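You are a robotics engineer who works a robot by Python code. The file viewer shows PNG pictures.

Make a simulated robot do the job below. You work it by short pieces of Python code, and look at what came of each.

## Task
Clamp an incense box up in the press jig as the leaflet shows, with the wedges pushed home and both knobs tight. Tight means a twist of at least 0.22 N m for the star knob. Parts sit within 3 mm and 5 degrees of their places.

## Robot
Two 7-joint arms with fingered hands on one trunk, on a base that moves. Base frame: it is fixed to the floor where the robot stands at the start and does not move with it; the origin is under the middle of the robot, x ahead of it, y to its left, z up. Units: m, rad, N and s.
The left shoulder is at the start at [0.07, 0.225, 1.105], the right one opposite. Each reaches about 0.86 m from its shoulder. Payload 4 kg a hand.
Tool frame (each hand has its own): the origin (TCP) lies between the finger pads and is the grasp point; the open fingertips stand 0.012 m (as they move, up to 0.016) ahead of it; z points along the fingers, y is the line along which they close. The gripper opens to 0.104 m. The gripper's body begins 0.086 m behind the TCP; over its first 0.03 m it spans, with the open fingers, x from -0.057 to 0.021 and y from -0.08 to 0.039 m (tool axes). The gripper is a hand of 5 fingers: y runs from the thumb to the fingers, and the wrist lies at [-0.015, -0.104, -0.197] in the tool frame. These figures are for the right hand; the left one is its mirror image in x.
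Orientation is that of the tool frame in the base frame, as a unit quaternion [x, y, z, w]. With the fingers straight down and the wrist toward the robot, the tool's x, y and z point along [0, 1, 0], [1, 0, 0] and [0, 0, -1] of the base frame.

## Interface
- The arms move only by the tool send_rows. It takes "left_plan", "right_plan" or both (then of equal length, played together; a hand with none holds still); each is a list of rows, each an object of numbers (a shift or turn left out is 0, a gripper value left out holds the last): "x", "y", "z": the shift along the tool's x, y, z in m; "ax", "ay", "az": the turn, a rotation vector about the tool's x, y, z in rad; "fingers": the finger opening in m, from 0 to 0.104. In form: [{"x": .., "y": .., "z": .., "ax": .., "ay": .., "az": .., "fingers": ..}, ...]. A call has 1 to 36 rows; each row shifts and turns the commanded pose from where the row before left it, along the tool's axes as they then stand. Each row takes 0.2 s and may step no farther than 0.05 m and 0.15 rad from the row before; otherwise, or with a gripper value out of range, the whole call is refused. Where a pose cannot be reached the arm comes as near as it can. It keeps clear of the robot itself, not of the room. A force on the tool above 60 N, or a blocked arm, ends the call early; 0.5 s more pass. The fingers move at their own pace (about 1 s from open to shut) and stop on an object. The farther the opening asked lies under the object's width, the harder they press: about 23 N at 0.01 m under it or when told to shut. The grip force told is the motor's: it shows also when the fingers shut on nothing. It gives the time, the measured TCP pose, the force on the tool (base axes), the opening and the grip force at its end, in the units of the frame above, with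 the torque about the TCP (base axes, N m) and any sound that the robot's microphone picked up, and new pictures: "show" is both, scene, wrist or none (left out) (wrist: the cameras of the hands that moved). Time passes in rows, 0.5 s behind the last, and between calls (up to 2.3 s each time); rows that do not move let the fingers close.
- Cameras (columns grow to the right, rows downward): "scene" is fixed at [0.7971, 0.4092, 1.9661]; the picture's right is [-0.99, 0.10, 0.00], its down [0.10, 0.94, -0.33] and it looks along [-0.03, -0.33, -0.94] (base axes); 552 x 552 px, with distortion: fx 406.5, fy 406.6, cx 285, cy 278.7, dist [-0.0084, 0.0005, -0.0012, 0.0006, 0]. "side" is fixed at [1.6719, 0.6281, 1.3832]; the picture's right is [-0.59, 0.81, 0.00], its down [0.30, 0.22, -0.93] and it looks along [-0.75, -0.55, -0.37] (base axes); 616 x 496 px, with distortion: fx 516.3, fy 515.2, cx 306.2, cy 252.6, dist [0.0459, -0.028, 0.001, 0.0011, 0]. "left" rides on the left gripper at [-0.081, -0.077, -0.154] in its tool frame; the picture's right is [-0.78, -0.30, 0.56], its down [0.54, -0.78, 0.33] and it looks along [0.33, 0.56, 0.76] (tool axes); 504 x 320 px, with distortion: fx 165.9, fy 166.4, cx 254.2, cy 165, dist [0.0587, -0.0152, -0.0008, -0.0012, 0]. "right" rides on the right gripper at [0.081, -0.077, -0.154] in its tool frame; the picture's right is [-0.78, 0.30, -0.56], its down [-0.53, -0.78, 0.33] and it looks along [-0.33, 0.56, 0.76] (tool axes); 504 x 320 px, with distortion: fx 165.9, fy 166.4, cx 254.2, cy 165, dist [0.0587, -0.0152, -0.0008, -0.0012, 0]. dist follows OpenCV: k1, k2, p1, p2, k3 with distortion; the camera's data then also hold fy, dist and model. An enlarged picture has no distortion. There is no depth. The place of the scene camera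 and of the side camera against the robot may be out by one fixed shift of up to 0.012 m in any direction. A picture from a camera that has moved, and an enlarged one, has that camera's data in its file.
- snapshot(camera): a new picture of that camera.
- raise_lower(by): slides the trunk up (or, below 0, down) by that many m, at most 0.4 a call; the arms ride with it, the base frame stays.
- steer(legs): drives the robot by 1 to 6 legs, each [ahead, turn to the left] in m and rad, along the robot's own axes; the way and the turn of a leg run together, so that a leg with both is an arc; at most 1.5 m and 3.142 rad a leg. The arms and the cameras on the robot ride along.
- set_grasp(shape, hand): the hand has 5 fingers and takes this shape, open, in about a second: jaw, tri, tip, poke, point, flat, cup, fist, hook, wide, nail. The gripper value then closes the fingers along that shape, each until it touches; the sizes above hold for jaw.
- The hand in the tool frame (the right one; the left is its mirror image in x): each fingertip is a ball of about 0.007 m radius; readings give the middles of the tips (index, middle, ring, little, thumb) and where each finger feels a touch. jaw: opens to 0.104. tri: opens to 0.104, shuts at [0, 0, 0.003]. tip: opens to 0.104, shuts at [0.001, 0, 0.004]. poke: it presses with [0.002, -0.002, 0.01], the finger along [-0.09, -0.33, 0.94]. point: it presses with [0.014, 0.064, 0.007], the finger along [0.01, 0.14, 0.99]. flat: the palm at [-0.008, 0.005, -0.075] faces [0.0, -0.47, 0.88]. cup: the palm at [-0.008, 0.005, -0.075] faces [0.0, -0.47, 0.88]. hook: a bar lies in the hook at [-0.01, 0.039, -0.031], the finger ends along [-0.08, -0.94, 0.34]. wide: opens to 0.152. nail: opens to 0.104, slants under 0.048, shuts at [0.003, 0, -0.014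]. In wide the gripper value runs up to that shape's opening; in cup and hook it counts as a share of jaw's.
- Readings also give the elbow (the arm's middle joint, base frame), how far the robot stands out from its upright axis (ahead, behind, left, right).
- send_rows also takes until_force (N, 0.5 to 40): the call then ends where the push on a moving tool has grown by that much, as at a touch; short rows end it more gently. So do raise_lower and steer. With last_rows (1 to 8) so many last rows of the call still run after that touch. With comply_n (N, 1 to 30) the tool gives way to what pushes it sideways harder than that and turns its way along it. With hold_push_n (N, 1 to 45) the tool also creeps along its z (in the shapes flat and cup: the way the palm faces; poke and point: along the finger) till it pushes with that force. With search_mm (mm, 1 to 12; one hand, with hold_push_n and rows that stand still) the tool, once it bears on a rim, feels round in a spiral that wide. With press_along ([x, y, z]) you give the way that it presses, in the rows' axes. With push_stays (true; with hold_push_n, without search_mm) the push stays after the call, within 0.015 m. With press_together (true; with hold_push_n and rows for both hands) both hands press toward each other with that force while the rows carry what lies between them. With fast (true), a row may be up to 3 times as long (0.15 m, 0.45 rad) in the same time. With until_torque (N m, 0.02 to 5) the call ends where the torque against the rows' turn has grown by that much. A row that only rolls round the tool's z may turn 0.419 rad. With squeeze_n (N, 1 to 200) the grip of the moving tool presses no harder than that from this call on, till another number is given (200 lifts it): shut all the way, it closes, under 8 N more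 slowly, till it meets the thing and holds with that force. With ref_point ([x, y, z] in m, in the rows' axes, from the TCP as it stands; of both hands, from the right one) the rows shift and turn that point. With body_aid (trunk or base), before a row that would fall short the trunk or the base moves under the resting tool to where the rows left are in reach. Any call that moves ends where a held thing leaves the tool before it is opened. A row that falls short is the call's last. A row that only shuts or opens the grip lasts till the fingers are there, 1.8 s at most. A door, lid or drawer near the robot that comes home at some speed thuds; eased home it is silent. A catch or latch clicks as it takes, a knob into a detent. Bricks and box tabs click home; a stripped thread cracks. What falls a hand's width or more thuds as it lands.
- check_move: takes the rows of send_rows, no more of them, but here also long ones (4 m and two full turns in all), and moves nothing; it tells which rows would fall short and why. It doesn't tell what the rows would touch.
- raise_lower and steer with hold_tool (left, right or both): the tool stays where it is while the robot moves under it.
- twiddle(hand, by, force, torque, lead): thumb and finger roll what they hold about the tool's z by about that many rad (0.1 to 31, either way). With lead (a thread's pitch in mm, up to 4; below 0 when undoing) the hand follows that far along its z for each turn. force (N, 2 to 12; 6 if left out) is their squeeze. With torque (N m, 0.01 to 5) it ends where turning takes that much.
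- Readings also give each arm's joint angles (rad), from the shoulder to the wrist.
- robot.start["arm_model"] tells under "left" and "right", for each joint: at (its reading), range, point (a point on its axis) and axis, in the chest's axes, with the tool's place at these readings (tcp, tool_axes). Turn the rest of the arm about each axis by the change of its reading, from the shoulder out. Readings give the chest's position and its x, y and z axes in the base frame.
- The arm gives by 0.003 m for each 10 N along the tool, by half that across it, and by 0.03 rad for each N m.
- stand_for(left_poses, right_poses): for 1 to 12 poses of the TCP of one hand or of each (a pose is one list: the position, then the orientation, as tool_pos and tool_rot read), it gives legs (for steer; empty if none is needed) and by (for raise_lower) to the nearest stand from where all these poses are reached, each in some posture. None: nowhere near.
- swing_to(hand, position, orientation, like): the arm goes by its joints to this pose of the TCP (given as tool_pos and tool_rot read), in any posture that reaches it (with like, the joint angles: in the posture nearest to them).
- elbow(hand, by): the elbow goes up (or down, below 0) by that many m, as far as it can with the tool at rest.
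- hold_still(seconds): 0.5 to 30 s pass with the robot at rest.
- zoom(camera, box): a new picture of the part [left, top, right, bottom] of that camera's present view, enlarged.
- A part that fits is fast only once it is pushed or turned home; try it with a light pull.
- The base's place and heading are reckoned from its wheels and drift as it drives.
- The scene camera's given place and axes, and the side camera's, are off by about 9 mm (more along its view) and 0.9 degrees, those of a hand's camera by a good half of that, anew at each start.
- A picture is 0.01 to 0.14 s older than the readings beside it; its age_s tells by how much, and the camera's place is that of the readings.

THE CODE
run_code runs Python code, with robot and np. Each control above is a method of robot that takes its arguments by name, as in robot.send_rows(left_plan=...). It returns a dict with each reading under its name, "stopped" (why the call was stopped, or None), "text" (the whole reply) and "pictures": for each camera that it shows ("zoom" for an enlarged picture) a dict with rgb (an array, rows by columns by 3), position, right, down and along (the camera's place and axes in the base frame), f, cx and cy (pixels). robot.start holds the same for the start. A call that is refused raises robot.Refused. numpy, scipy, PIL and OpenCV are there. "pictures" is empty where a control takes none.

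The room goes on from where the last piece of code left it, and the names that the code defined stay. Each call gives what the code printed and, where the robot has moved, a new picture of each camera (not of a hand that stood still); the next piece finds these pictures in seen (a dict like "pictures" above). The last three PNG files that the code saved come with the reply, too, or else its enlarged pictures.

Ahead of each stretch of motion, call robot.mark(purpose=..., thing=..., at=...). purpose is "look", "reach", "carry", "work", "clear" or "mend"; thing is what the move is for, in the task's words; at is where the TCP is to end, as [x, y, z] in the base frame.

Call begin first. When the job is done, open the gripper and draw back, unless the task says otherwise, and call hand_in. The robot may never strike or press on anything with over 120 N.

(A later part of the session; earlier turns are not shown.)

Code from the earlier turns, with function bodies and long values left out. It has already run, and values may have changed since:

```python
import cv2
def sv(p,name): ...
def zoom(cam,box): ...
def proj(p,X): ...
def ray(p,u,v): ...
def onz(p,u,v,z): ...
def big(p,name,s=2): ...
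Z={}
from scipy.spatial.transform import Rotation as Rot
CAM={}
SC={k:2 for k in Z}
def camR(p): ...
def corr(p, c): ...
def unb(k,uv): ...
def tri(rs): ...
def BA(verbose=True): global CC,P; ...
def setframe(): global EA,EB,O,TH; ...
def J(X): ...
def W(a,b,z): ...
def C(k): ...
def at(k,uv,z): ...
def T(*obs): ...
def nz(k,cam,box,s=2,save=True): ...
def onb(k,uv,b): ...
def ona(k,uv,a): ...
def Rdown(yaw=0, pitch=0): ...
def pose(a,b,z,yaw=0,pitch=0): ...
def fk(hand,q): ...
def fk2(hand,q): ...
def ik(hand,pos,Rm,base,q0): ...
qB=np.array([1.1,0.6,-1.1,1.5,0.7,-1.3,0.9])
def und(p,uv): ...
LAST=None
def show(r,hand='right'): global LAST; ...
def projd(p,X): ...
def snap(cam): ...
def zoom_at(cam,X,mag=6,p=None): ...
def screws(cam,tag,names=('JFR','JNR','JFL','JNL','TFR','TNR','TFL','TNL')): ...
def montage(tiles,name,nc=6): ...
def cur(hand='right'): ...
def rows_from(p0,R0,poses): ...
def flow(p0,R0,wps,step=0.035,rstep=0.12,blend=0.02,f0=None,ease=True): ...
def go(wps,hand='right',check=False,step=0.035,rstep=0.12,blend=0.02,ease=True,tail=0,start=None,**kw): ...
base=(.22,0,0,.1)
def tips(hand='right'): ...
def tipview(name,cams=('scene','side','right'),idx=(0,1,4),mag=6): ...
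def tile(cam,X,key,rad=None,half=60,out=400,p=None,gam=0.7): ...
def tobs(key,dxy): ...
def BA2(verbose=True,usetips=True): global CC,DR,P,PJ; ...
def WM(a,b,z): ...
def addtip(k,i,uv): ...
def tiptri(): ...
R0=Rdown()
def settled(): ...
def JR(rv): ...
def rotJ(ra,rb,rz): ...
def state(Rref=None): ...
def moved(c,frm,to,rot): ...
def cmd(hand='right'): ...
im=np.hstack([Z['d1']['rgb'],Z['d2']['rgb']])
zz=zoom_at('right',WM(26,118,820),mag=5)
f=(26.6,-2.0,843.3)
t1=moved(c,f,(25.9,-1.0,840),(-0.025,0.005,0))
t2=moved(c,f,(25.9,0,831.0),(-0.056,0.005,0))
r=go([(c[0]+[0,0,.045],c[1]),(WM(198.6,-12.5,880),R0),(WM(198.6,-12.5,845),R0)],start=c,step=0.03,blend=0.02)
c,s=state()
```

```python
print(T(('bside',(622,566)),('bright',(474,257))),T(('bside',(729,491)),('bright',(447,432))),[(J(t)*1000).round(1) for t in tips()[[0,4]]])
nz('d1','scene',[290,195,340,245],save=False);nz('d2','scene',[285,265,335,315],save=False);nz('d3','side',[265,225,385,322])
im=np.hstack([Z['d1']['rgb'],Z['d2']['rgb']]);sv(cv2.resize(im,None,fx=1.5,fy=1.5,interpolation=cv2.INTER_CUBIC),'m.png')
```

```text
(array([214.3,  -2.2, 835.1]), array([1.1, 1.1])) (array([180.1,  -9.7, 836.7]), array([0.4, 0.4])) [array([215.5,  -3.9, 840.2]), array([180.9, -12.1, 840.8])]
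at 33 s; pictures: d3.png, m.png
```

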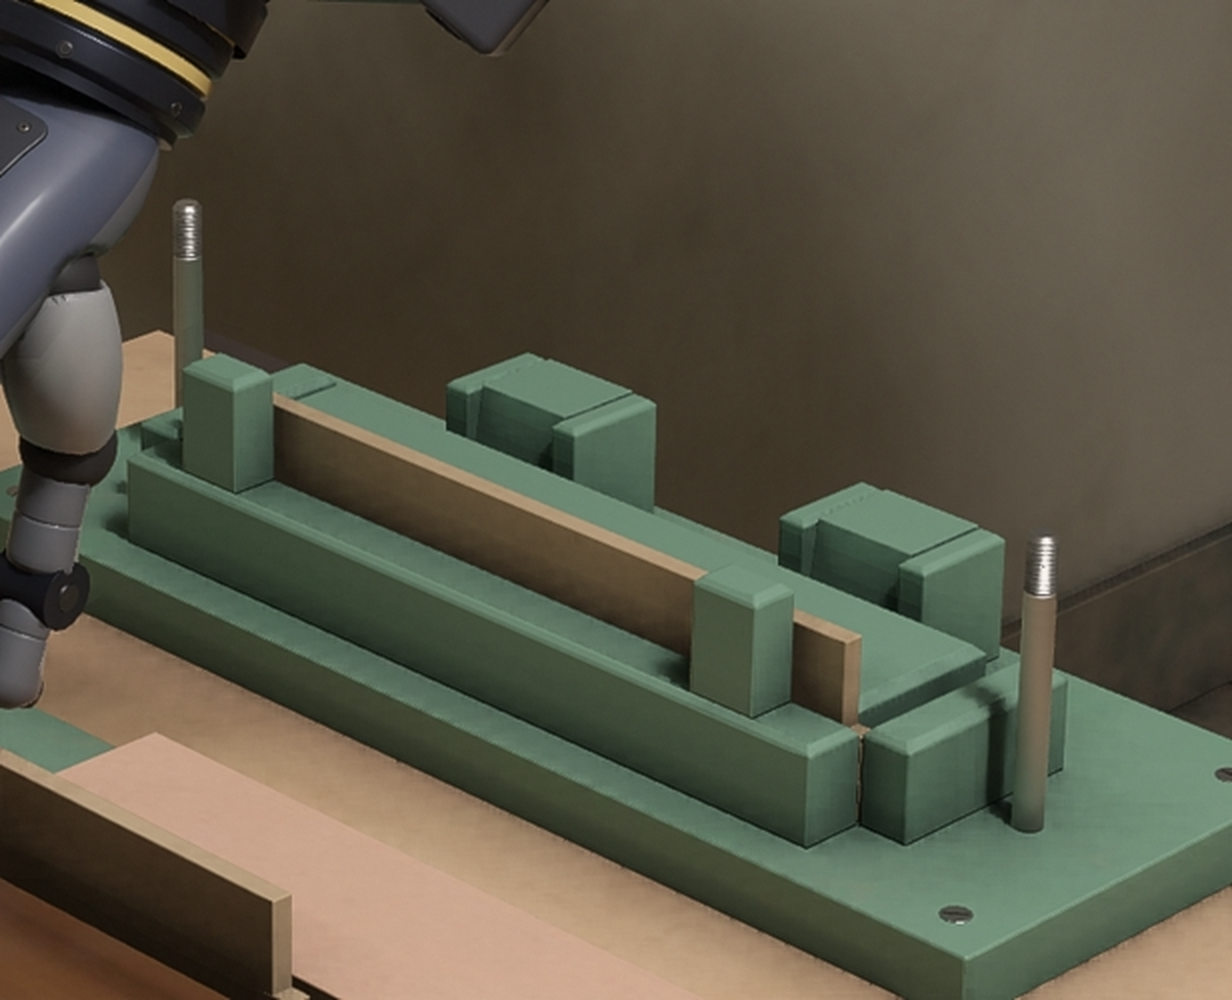

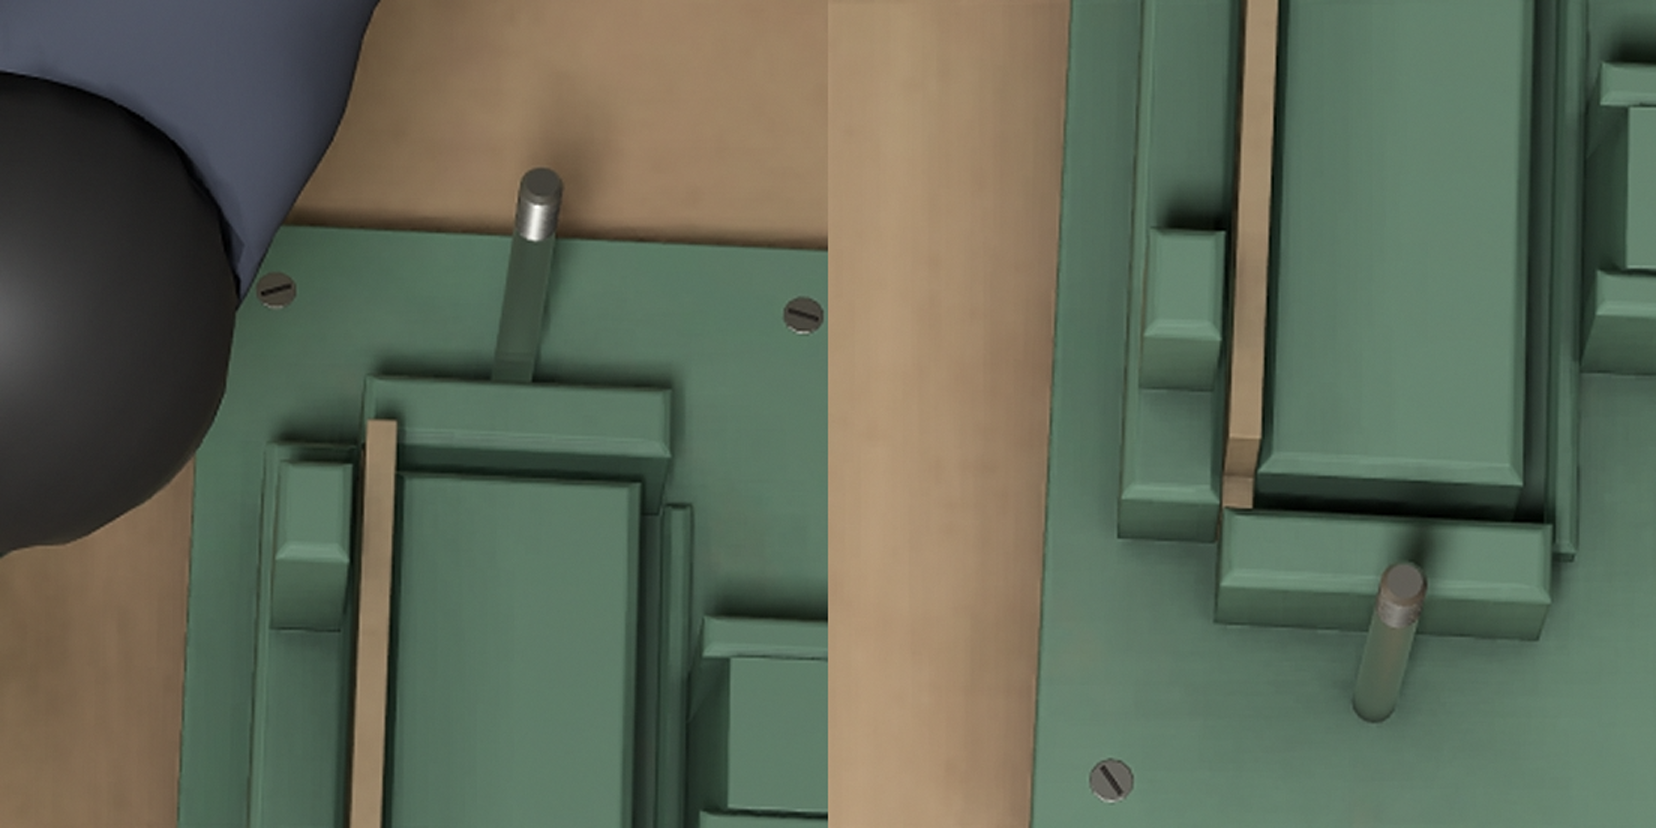

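```python
r=go([(WM(199.8,-13.5,830.7),R0,0.016)],start=c,step=0.012)
r=show(robot.send_rows(right_plan=[{'fingers':0.0}],squeeze_n=20))
if r['right_touch'][4] is not None and r['right_touch'][0] is not None:
    c=cmd()
    robot.mark(purpose='carry',thing='second long wall',at=list(WM(-24,0,840)))
    r=go([(c[0]+[0,0,.08],R0),(WM(-24.5,-1,912),R0),(WM(-24.5,-1,880),R0)],start=c,step=0.03,blend=0.02)
    c,s=state()
    nz('d1','scene',[280,195,370,285]);nz('d2','scene',[275,240,365,330]);nz('d3','side',[265,225,385,322])
```

```text
t 33.8 stop None J [200.3 -11.3 830.6] F [-0.3, -0.5, 0.3] Tq [0.03, 0.01, -0.01] open 0.0143 grip 0.1
{"right joints allow a turn about the tool's z of": [1.571, -2.094]}
t 34.9 stop None J [200.5 -11.3 830.6] F [1.2, -0.7, 0.5] Tq [0.01, -0.02, 0.01] open 0.0006 grip 20.1
{'left_mean force': [0.11, 0.13, -0.05], 'right_mean force': [-0.05, 0.29, 0.43], 'right_touch': [[0.0085, 0.001, 0.0039], [-0.0097, 0.0032, 0.0026], None, None, [0.0001, -0.0033, 0.0034]], "right joints allow a turn about the tool's z of": [1.571, -2.094]}
t 38.2 stop None J [-23.9  -1.7 877.7] F [0.5, 0.5, -1.2] Tq [0.01, -0.03, 0.0] open 0.0004 grip 20.2
{'right_touch': [[0.0068, 0.002, 0.0043], [-0.0098, 0.0033, 0.003], None, None, [-0.0011, -0.0026, 0.0032]], "right joints allow a turn about the tool's z of": [1.047, -4.712]}
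cmd [-25.   -0.7 880.1] [-0.0007 -0.     -0.    ]
now [-23.8   0.7 878.4] [ 0.0031 -0.002  -0.001 ]
at 38 s; pictures: scene, right, side, d1.png, d2.png, d3.png
```

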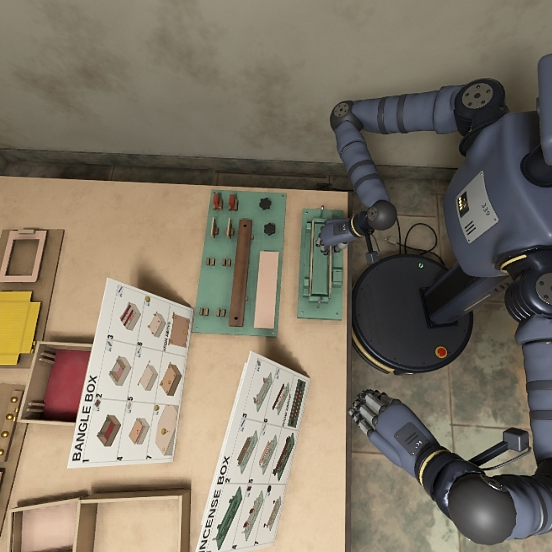

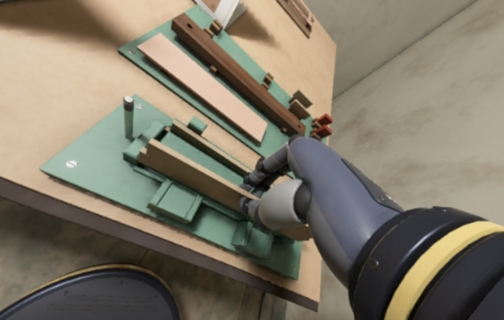

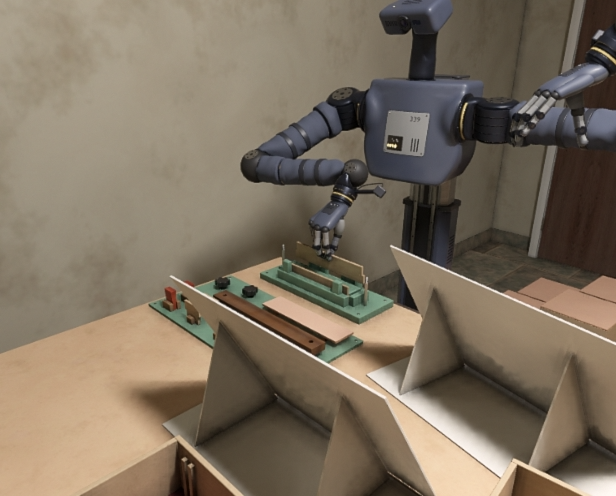

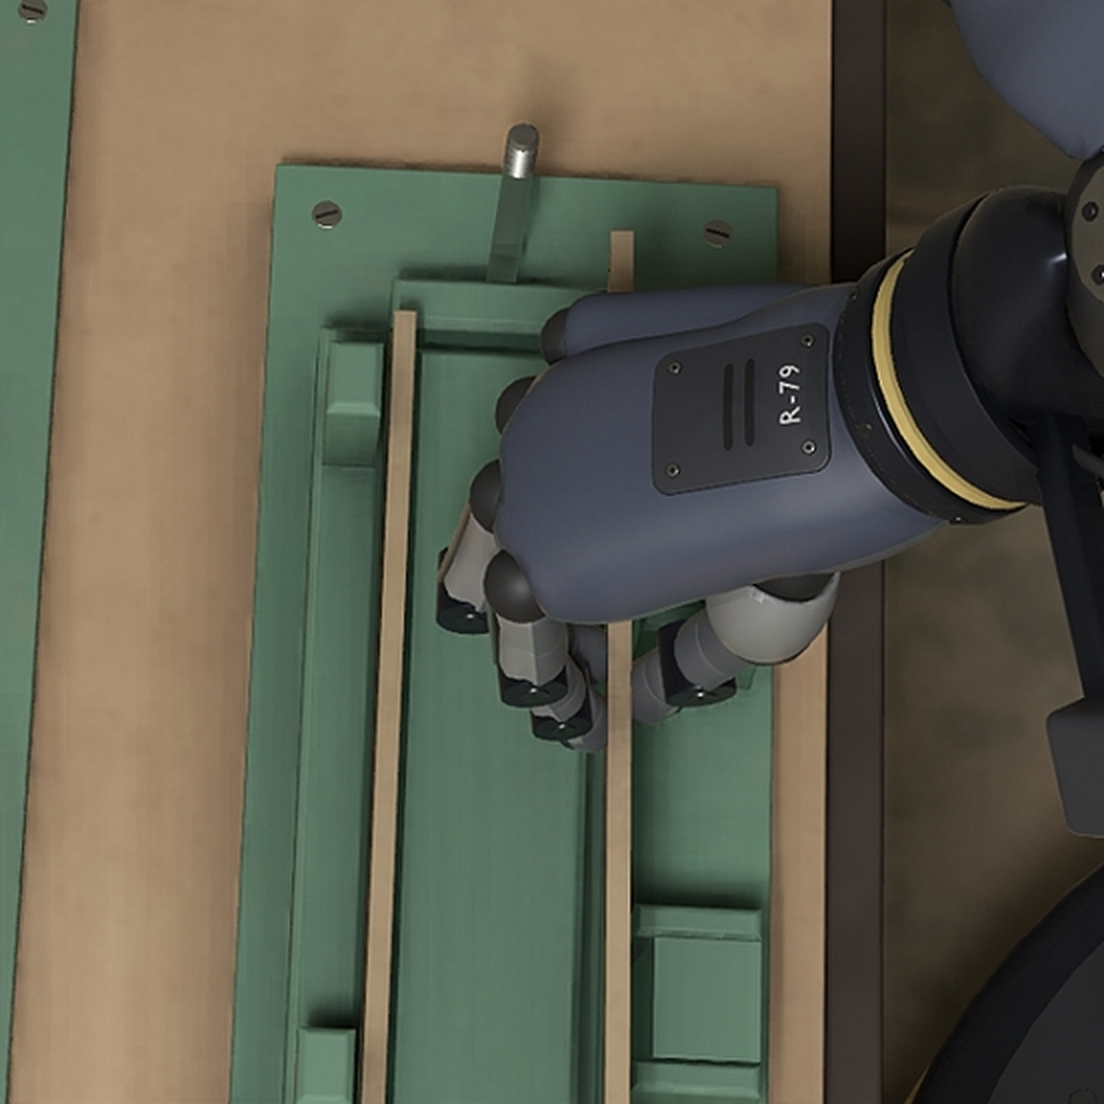

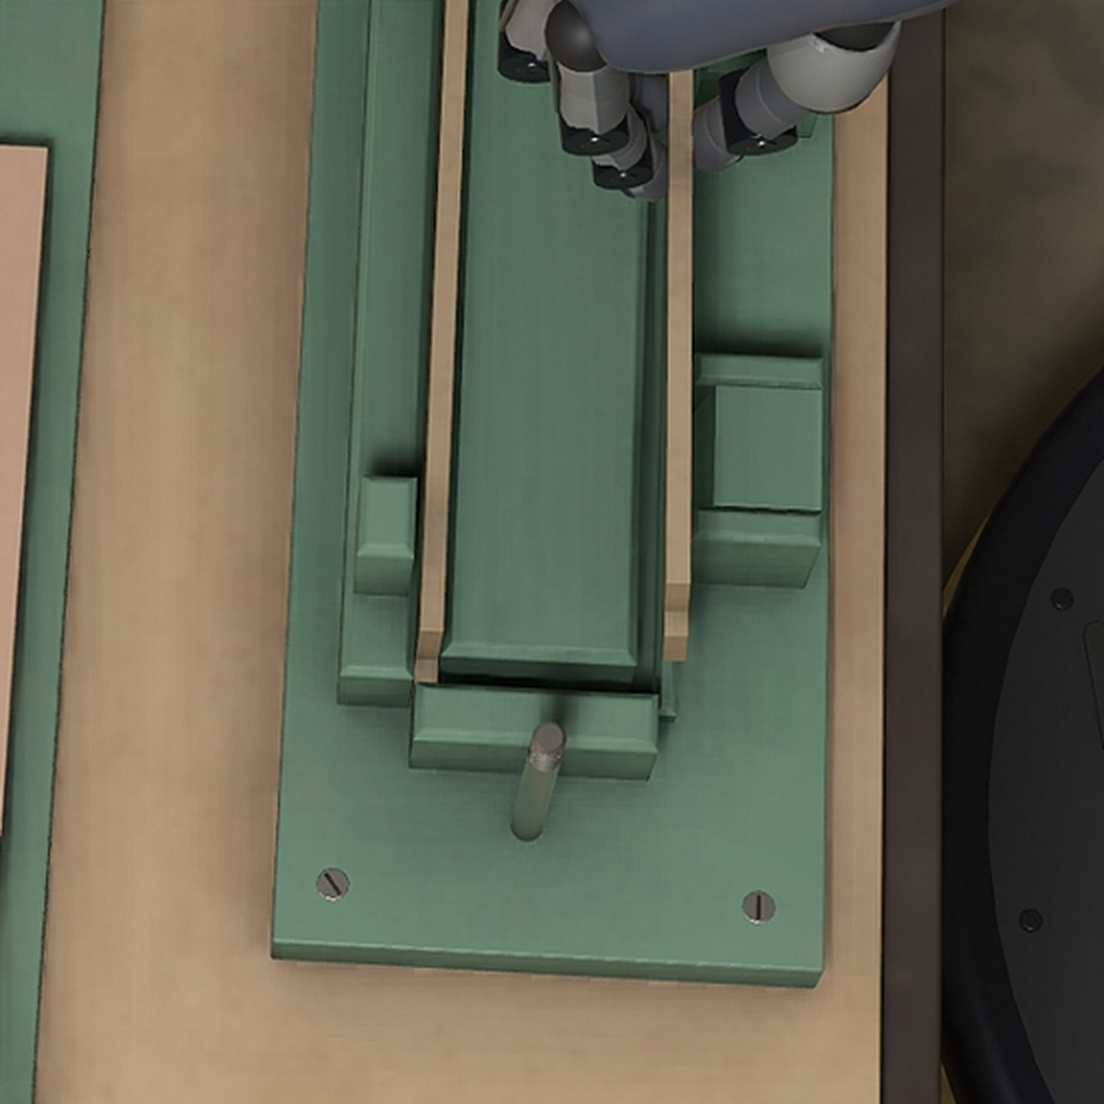

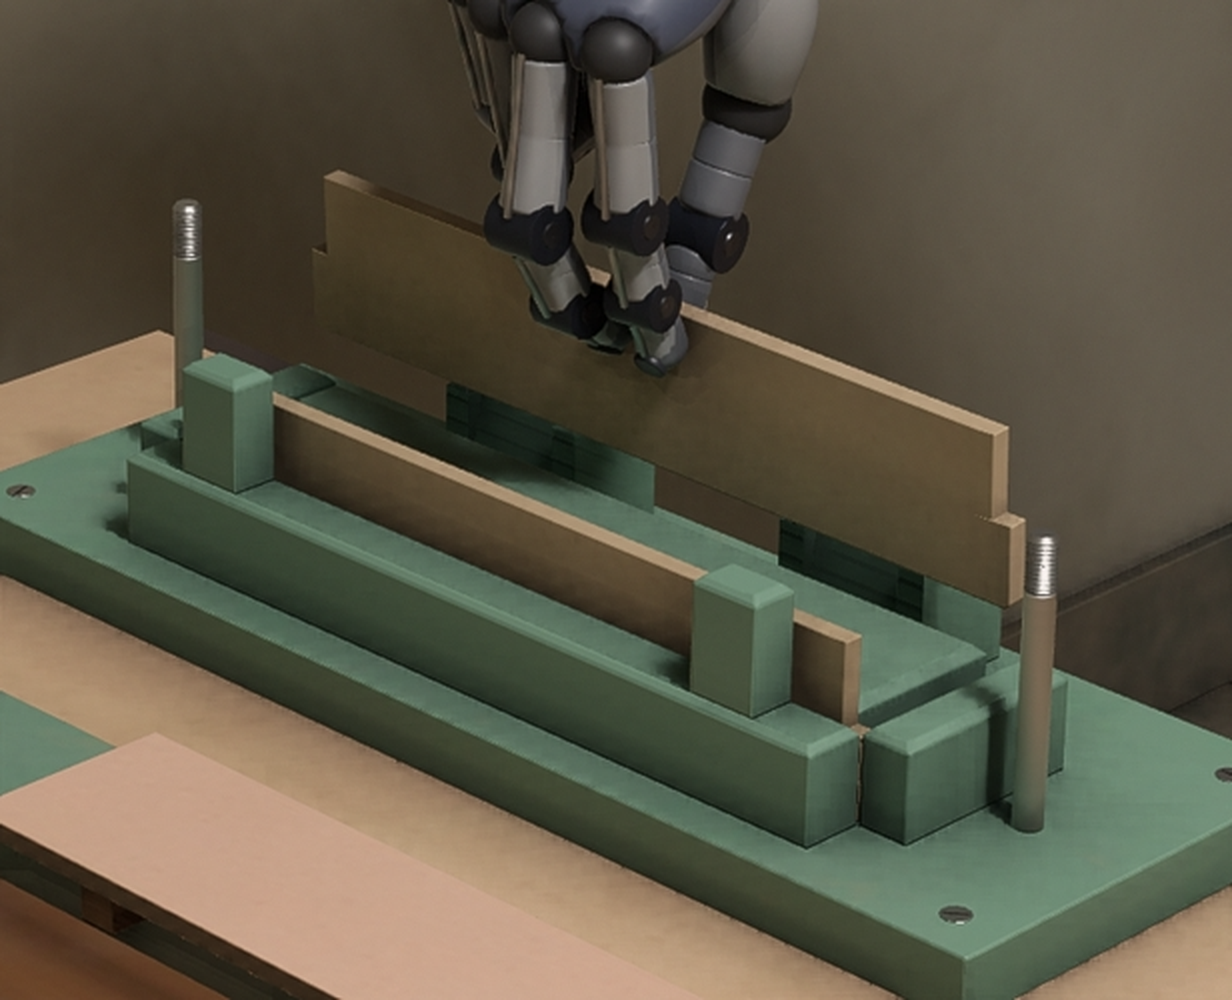

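```python
def wallpose(Rf,Rn,Lf,Ln,Bf,Bn):
    pts=[T(*o) for o in (Rf,Rn,Lf,Ln,Bf,Bn)]
    for p in pts:print(p)
    p=[q[0] for q in pts];Rr=(p[0]+p[1])/2;Lr=(p[2]+p[3])/2;Br=(p[4]+p[5])/2
    d=Lr-Rr;ctr=(Lr+Rr)/2
    rot=(-d[2]/d[1],-(Lr[0]+5.8*d[0]/d[1]-Br[0])/(Lr[2]-Br[2]),d[0]/d[1])
    print('ctr',ctr,'rot fix',np.round(rot,4),'len',np.linalg.norm(d));return ctr,rot
ctr,rot=wallpose((('d1',(611,230)),('d3',(324,176))),(('d1',(635,231)),('d3',(340,171))),(('d2',(666,583)),('d3',(992,434))),(('d2',(690,584)),('d3',(1008,427))),(('d2',(662,660)),('d3',(1008,606))),(('d2',(686,661)),('d3',(1023,599))))
```

```text
(array([ -21.3, -117.3,  880.2]), array([0., 0.]))
(array([ -27.1, -117.4,  880.2]), array([0., 0.]))
(array([-25.4, 111.8, 875.2]), array([0.2, 0.2]))
(array([-30.9, 111.9, 875.5]), array([0.1, 0.1]))
(array([-28.9, 116.3, 830.4]), array([0., 0.]))
(array([-34.5, 116.3, 830.4]), array([0., 0.]))
ctr [-26.175  -2.75  877.775] rot fix [ 0.0212 -0.0768 -0.0172] len 229.28533533569038
at 38 s; pictures: none, as the robot has not moved
```

```python
t1=moved(c,ctr,(-27.6,-0.2,876),rot);t2=moved(c,ctr,(-27.6,-0.2,868.5),rot)
r=go([t1,t2],start=c,step=0.004,rstep=0.04,blend=0.002,ease=False,until_force=4)
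c,s=state()
def duo(keys,name='m.png',s=1.5):
    ims=[cv2.resize(Z[k]['rgb'],None,fx=s,fy=s,interpolation=cv2.INTER_CUBIC) for k in keys]
    h=max(i.shape[0] for i in ims);off=0
    for k,i in zip(keys,ims):SC[k]=s;OFFX[k]=off;off+=i.shape[1]
    sv(np.hstack([np.pad(i,((0,h-i.shape[0]),(0,0),(0,0))) for i in ims]),name);print({k:OFFX[k] for k in keys})
OFFX={}
def unb(k,uv): return (np.array(uv,float)-[OFFX.get(k,0),0]+0.5)/SC[k]-0.5
def nz(k,cam,box,s=2,save=True):
    Z[k]=zoom(cam,box);CAM[k]=cam;SC[k]=s;OFFX[k]=0
    if save:big(Z[k],k+'.png',s)
nz('d1','scene',[305,200,345,240],save=False);nz('d2','scene',[300,270,340,310],save=False);duo(['d1','d2'],s=1.3);nz('d3','side',[285,232,375,305])
```

```text
t 39.4 stop None J [-26.2   2.5 870.6] F [0.7, -0.2, -0.7] Tq [0.01, 0.01, 0.0] open 0.0 grip 20.2
{'right_touch': [[0.0066, 0.0022, 0.0041], [-0.0095, 0.0033, 0.0029], None, None, [-0.0016, -0.0028, 0.0036]], "right joints allow a turn about the tool's z of": [0.873, -1.571]}
cmd [-26.8   1.7 870.7] [ 0.0208 -0.0769 -0.0174]
now [-25.9   3.7 871.1] [ 0.0222 -0.0749 -0.0186]
{'d1': 0, 'd2': 718}
at 39 s; pictures: scene, right, side, m.png, d3.png
```

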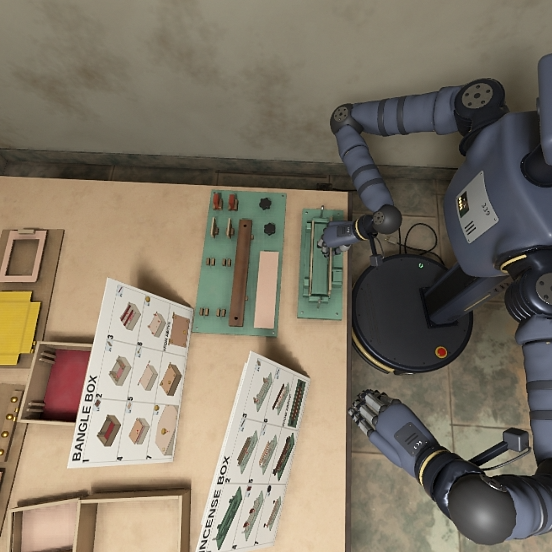

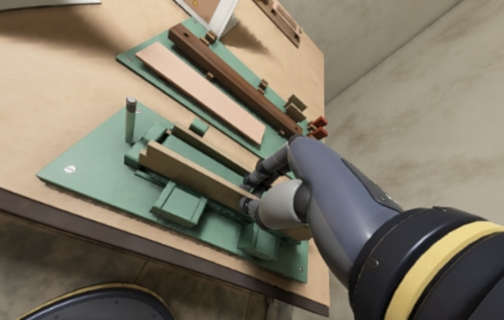

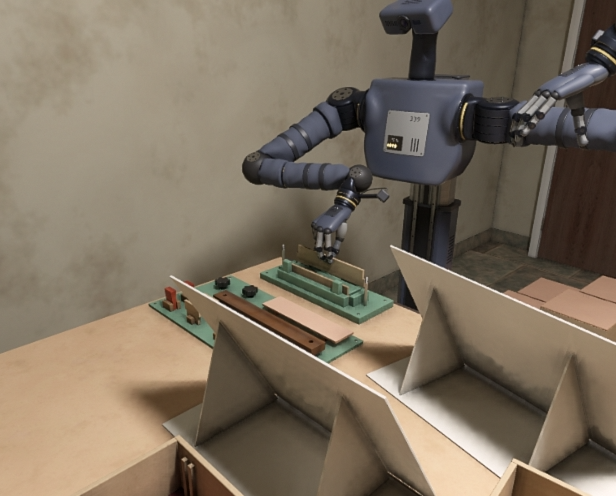

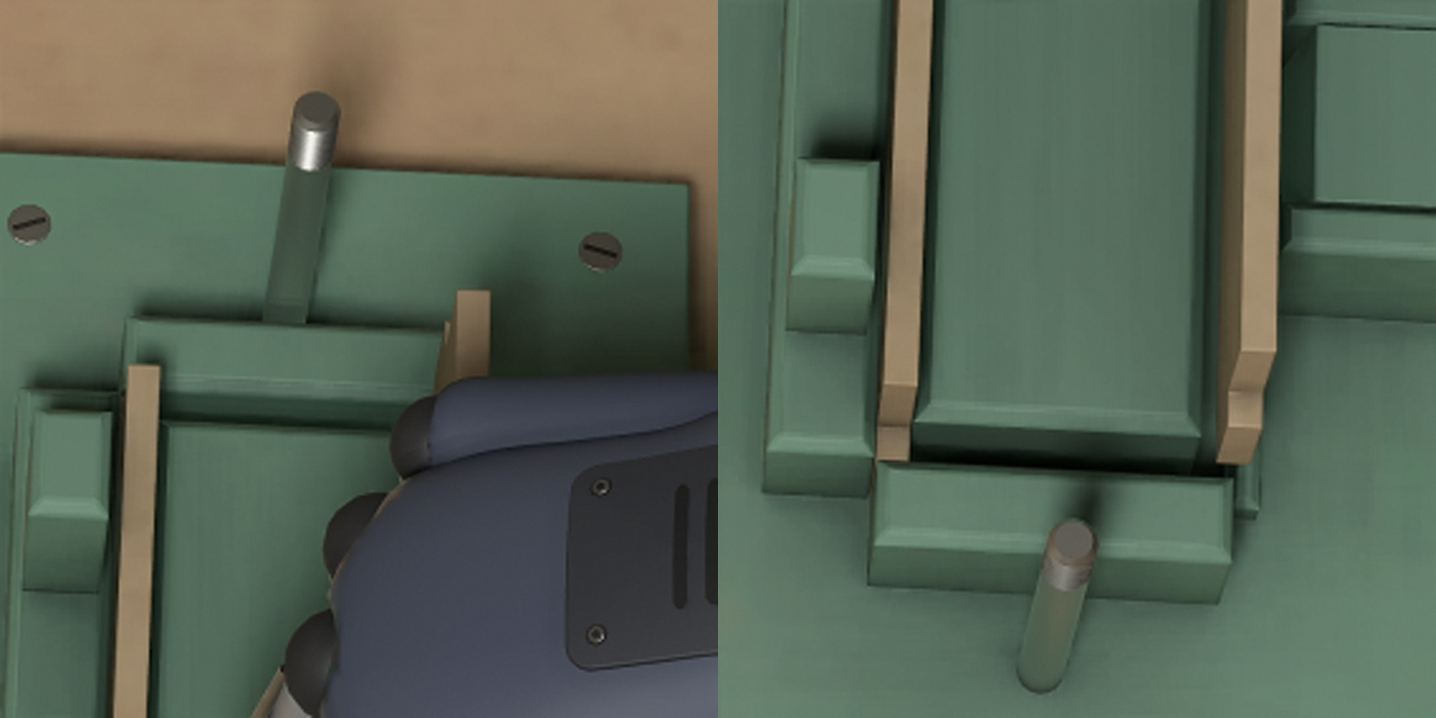

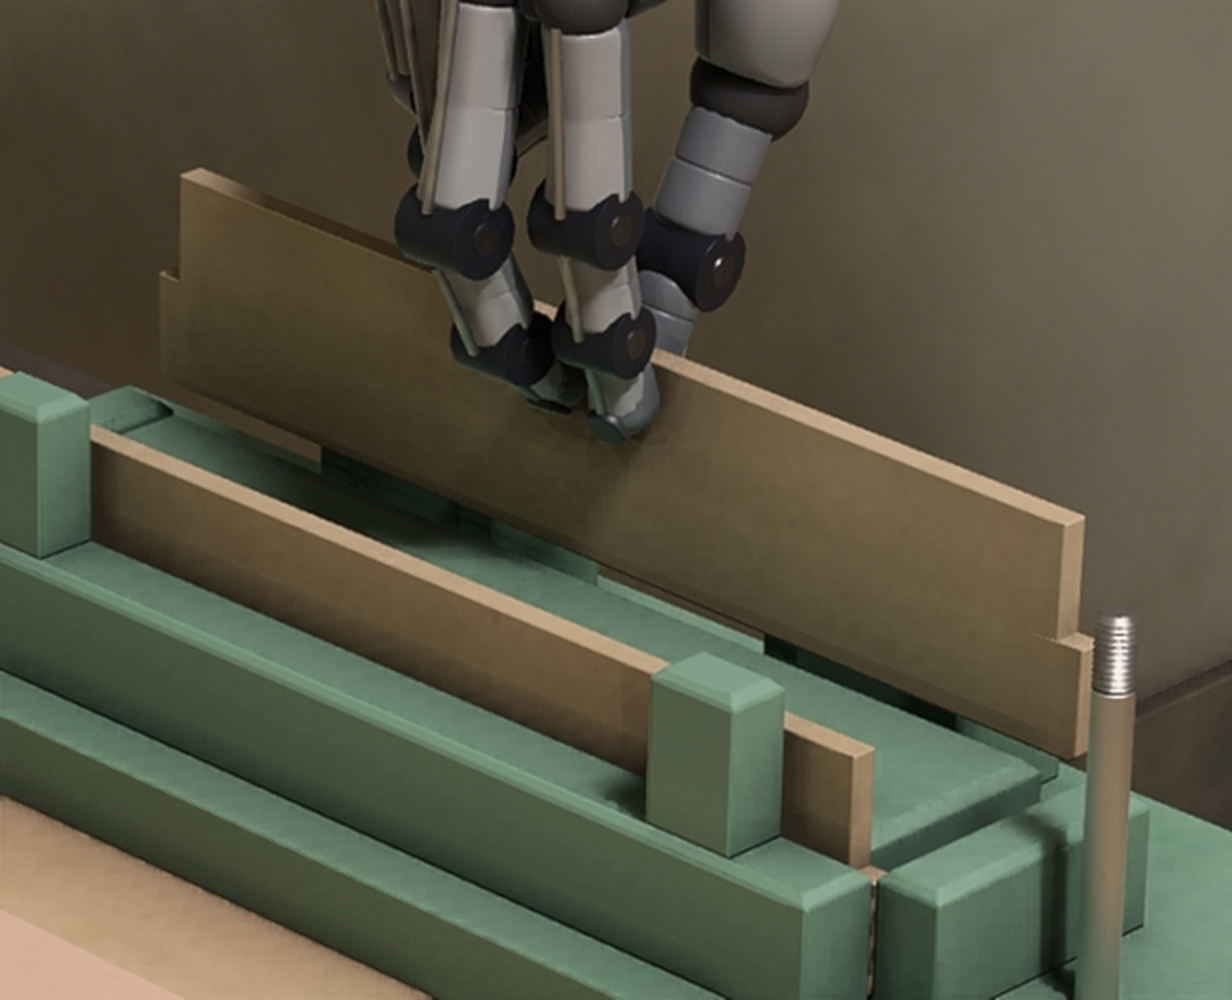

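```python
ctr,rot=wallpose((('d1',(457,290)),('d3',(180,175))),(('d1',(490,291)),('d3',(200,168))),(('d2',(1242,348)),('d3',(1064,525))),(('d2',(1276,349)),('d3',(1085,516))),(('d2',(1216,462)),('d3',(1073,758))),(('d2',(1250,463)),('d3',(1093,749))))
print('far wall L',T(('d2',(884,382)),('d3',(853,757))),'R',at('d1',(129,365),.8392),'stop',T(('d2',(876,462)),('d3',(879,880))))
```

```text
(array([ -24.2, -113.9,  872. ]), array([0.1, 0.1]))
(array([ -29.7, -113.9,  872.1]), array([0., 0.]))
(array([-26.1, 115. , 867.2]), array([0.1, 0.1]))
(array([-31.6, 115.1, 867.4]), array([0.3, 0.3]))
(array([-26.1, 120. , 822.6]), array([0.1, 0.1]))
(array([-31.7, 119.9, 822.6]), array([0., 0.]))
ctr [-27.9     0.575 869.675] rot fix [ 0.0207 -0.     -0.0083] len 229.0071505433837
far wall L (array([ 28.8, 114.6, 839. ]), array([0., 0.])) R [  28.6366 -114.0899  839.2   ] stop (array([ 28.8, 121.6, 817.4]), array([0.1, 0.1]))
at 39 s; pictures: none, as the robot has not moved
```

```python
rot=(0.005,0,-0.007)
t1=moved(c,ctr,(-27.6,0.4,866),rot);t2=moved(c,ctr,(-27.6,0.3,837.8),rot)
r=go([t1,t2],start=c,step=0.005,blend=0.002,until_force=8)
c,s=state()
nz('d1','scene',[305,200,345,240],save=False);nz('d2','scene',[300,270,340,310],save=False);duo(['d1','d2'],s=1.3);nz('d3','side',[285,232,375,305])
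```

```text
t 41.6 stop None J [-25.7   0.6 840.7] F [1.1, 1.2, 1.4] Tq [0.02, -0.03, -0.02] open 0.0 grip 19.5
{'right_touch': [[0.0073, 0.002, 0.0043], [-0.0097, 0.0026, 0.003], None, None, [-0.0021, -0.0025, 0.0031]], "right joints allow a turn about the tool's z of": [1.047, -1.745]}
cmd [-26.    1.7 839. ] [ 0.0255 -0.0768 -0.0244]
now [-26.2   3.4 838.7] [ 0.0316 -0.0768 -0.0284]
{'d1': 0, 'd2': 718}
at 42 s; pictures: scene, right, side, m.png, d3.png
```

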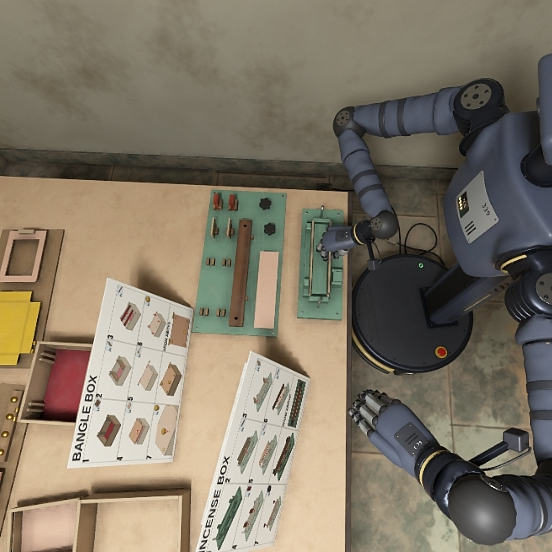

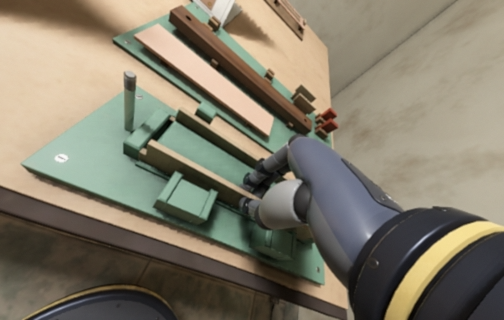

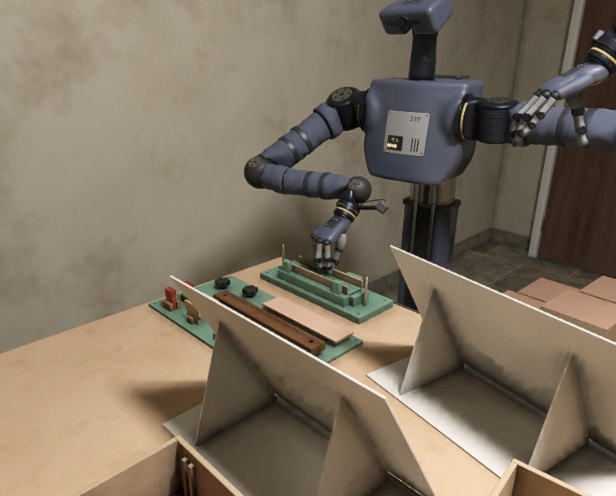

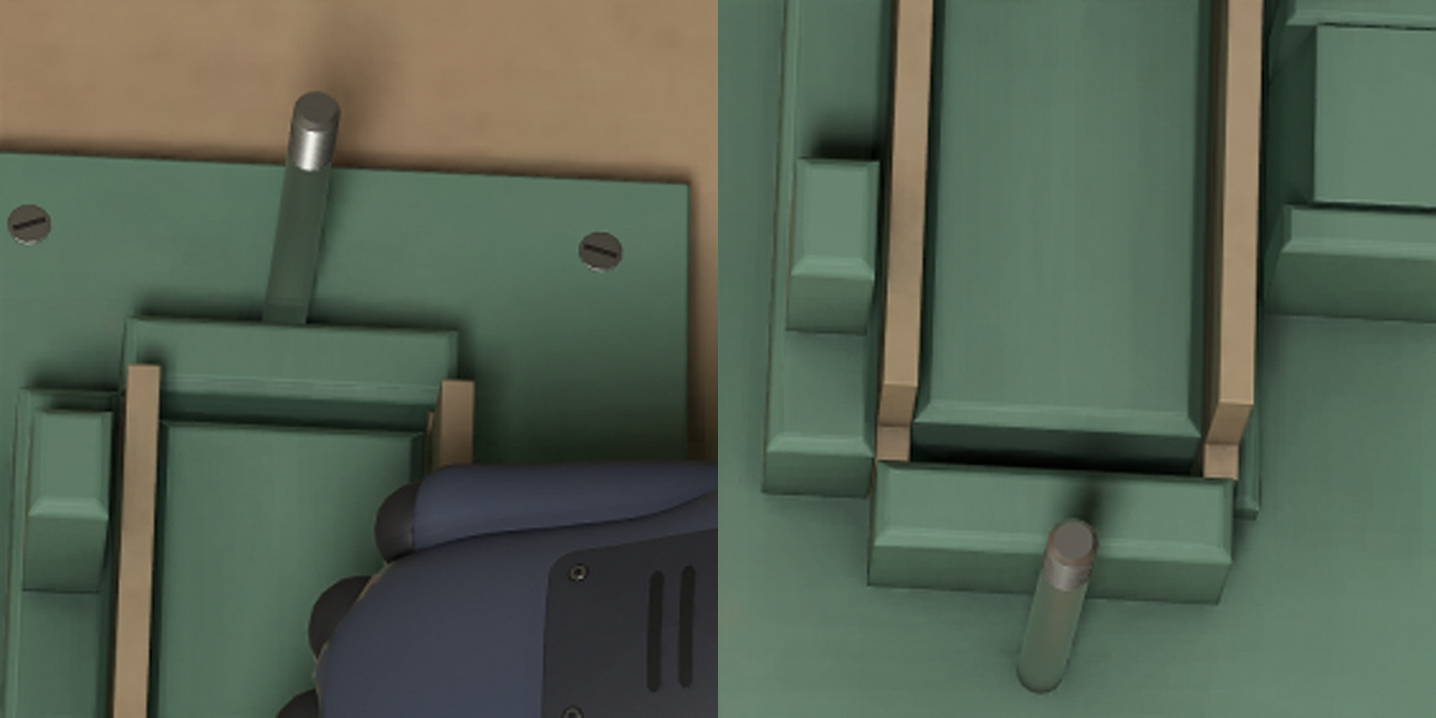

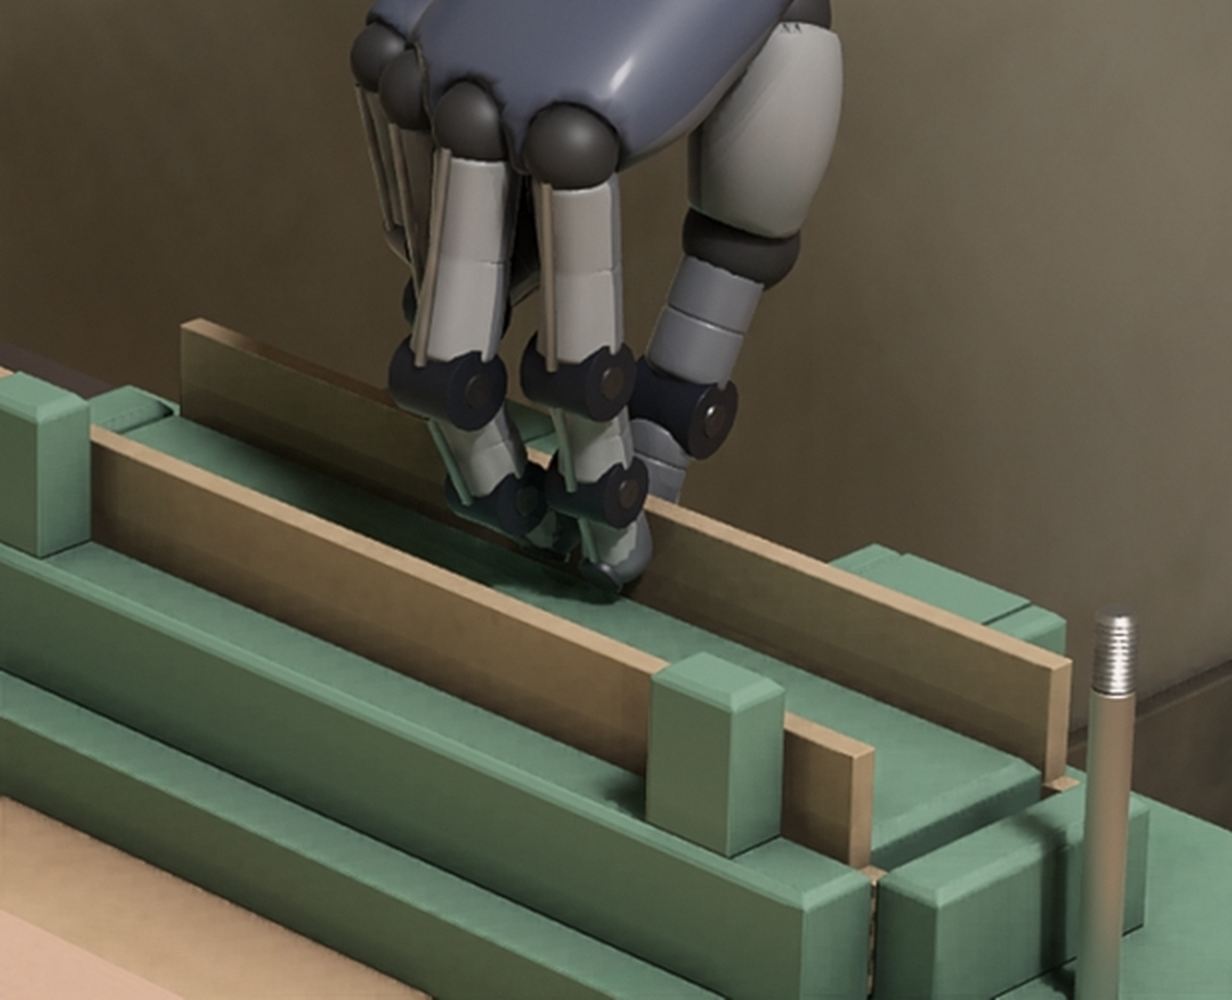

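```python
print(T(('d2',(1219,403)),('d3',(1052,667))),T(('d1',(442,380)),('d3',(181,325))))
nz('h2','scene',[310,225,360,275],s=1.6)
nz('h3','left',[305,65,355,115],s=2.2)
```

```text
(array([-24.9, 115.2, 839.5]), array([0.2, 0.2])) (array([ -24.8, -114.1,  839.3]), array([0.1, 0.1]))
at 42 s; pictures: h2.png, h3.png
```

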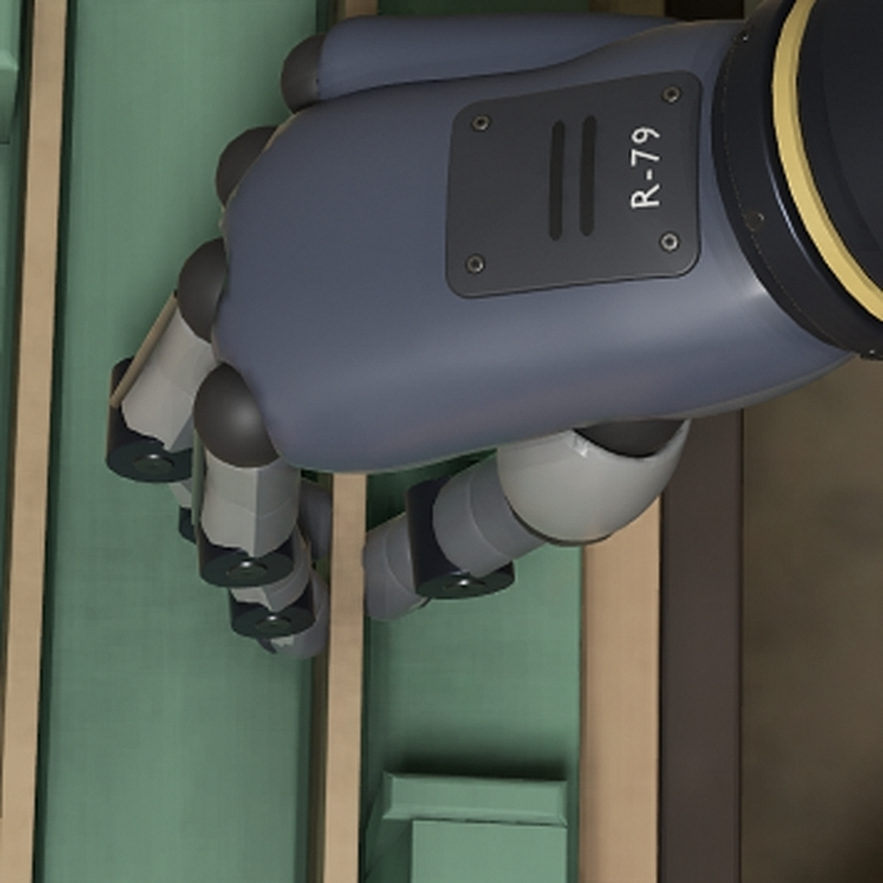

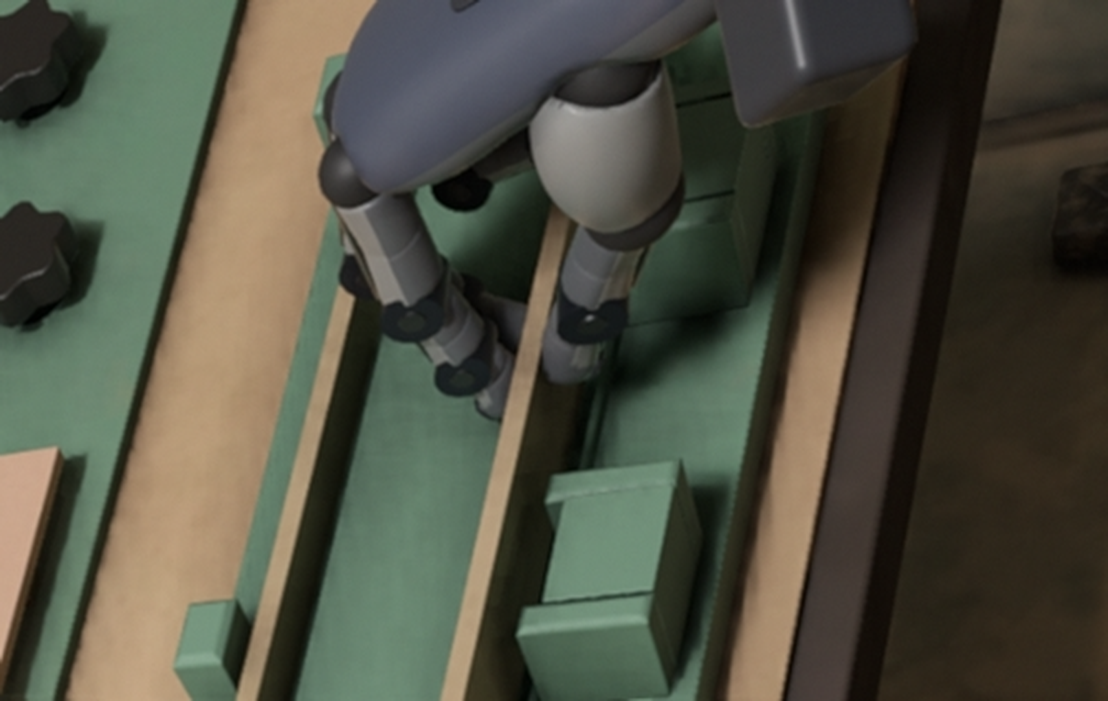

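```python
p,R=s
def intool(j):return (R.T@(WM(*j)-p)*1000).round(1)
for n,o in [('thumb IP face',[('h2',(464,582)),('d3',(716,417)),('h3',(594,322))]),('idx PIP face',[('h2',(247,567)),('d3',(617,380)),('h3',(412,320))]),('idx DIP face',[('h2',(272,621)),('d3',(629,493)),('h3',(463,378))]),('mid PIP face',[('h2',(153,461)),('d3',(480,390))]),('thumb MCP',[('d3',(742,243)),('h3',(632,200))]),('thumb tip',[('h2',(397,585)),('h3',(570,356))])]:
    j,e=T(*o);print(n,j,e,intool(j))
print(LAST['right_fingertips'])
```

```text
thumb IP face [-45.8  12.  852.1] [0.1 0.9 0.8] [  8.5 -18.7 -14.6]
idx PIP face [ -8.2  20.4 873.1] [0.5 1.3 0.9] [ 18.6  20.1 -32.4]
idx DIP face [-14.4  18.9 847.7] [0.2 0.9 0.8] [16.1 12.  -7.6]
mid PIP face [  7.1   0.4 868.6] [0.4 0.4] [ -1.2  35.6 -27.3]
thumb MCP [-58.8   5.5 882.8] [1.1 1.1] [  2.6 -29.1 -46.4]
thumb tip [-36.1   6.8 836.8] [0.2 0.2] [  3.  -10.1   1.2]
[[0.0075, 0.0074, 0.0054], [-0.0097, 0.0069, 0.0034], [-0.0253, -0.0052, -0.0653], [-0.037, -0.0062, -0.0711], [-0.0021, -0.0089, 0.0034]]
at 42 s; pictures: none, as the robot has not moved
```

```python
OFF=np.array([-1.0,2.0,-3.5])
def Rr(yaw,roll):return Rdown(np.radians(yaw))@Rot.from_rotvec([0,-np.radians(roll),0]).as_matrix()
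def grip(j,R,off=None,tipc=(0,0,0.0035)):
    off=OFF if off is None else off
    return WM(*(np.array(j,float)-off))-R@np.array(tipc)
qn=np.array(LAST['right_joint angles'])
for nm,j,R in [('E2',(285.9,-85.3,821),Rr(90,12)),('E2 up',(285.9,-85.3,880),Rr(90,12)),('E1',(336,-85.2,821),Rr(90,25)),('E1 up',(336,-85.2,880),Rr(90,25)),('R',(0,-118,832),Rr(0,12)),('R up',(0,-118,890),Rr(0,12)),('L',(0,118,832),Rr(0,25)),('L up',(0,118,890),Rr(0,25))]:
    q,e,m,el=ik('right',grip(j,R),R,base,qB);print(nm,q.round(2),round(e,3),round(m,2),el.round(2))
```

```text
E2 [ 1.03  0.33 -0.74  0.67  1.38 -1.17 -1.47] 0.002 0.63 [ 0.57 -0.32  1.06]
E2 up [ 1.08  0.39 -0.77  0.82  1.39 -1.25 -1.33] 0.001 0.76 [ 0.57 -0.34  1.07]
E1 [ 1.05  0.28 -0.71  0.55  1.37 -0.98 -1.68] 0.002 0.52 [ 0.58 -0.3   1.06]
E1 up [ 1.09  0.36 -0.76  0.74  1.36 -1.05 -1.51] 0.002 0.71 [ 0.57 -0.33  1.07]
R [ 0.85  0.75 -1.44  2.24  0.28 -1.79  1.47] 0.001 0.22 [ 0.48 -0.43  1.04]
R up [ 1.15  0.76 -1.58  2.34  0.52 -1.84  1.59] 0.001 0.17 [ 0.52 -0.44  1.1 ]
L [ 1.28 -0.17 -1.86  1.44  0.78 -1.86  1.7 ] 0.001 0.15 [ 0.6  -0.15  1.11]
L up [ 1.49 -0.18 -1.88  1.53  1.   -1.85  1.75] 0.001 0.15 [ 0.61 -0.15  1.17]
at 42 s; pictures: none, as the robot has not moved
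```

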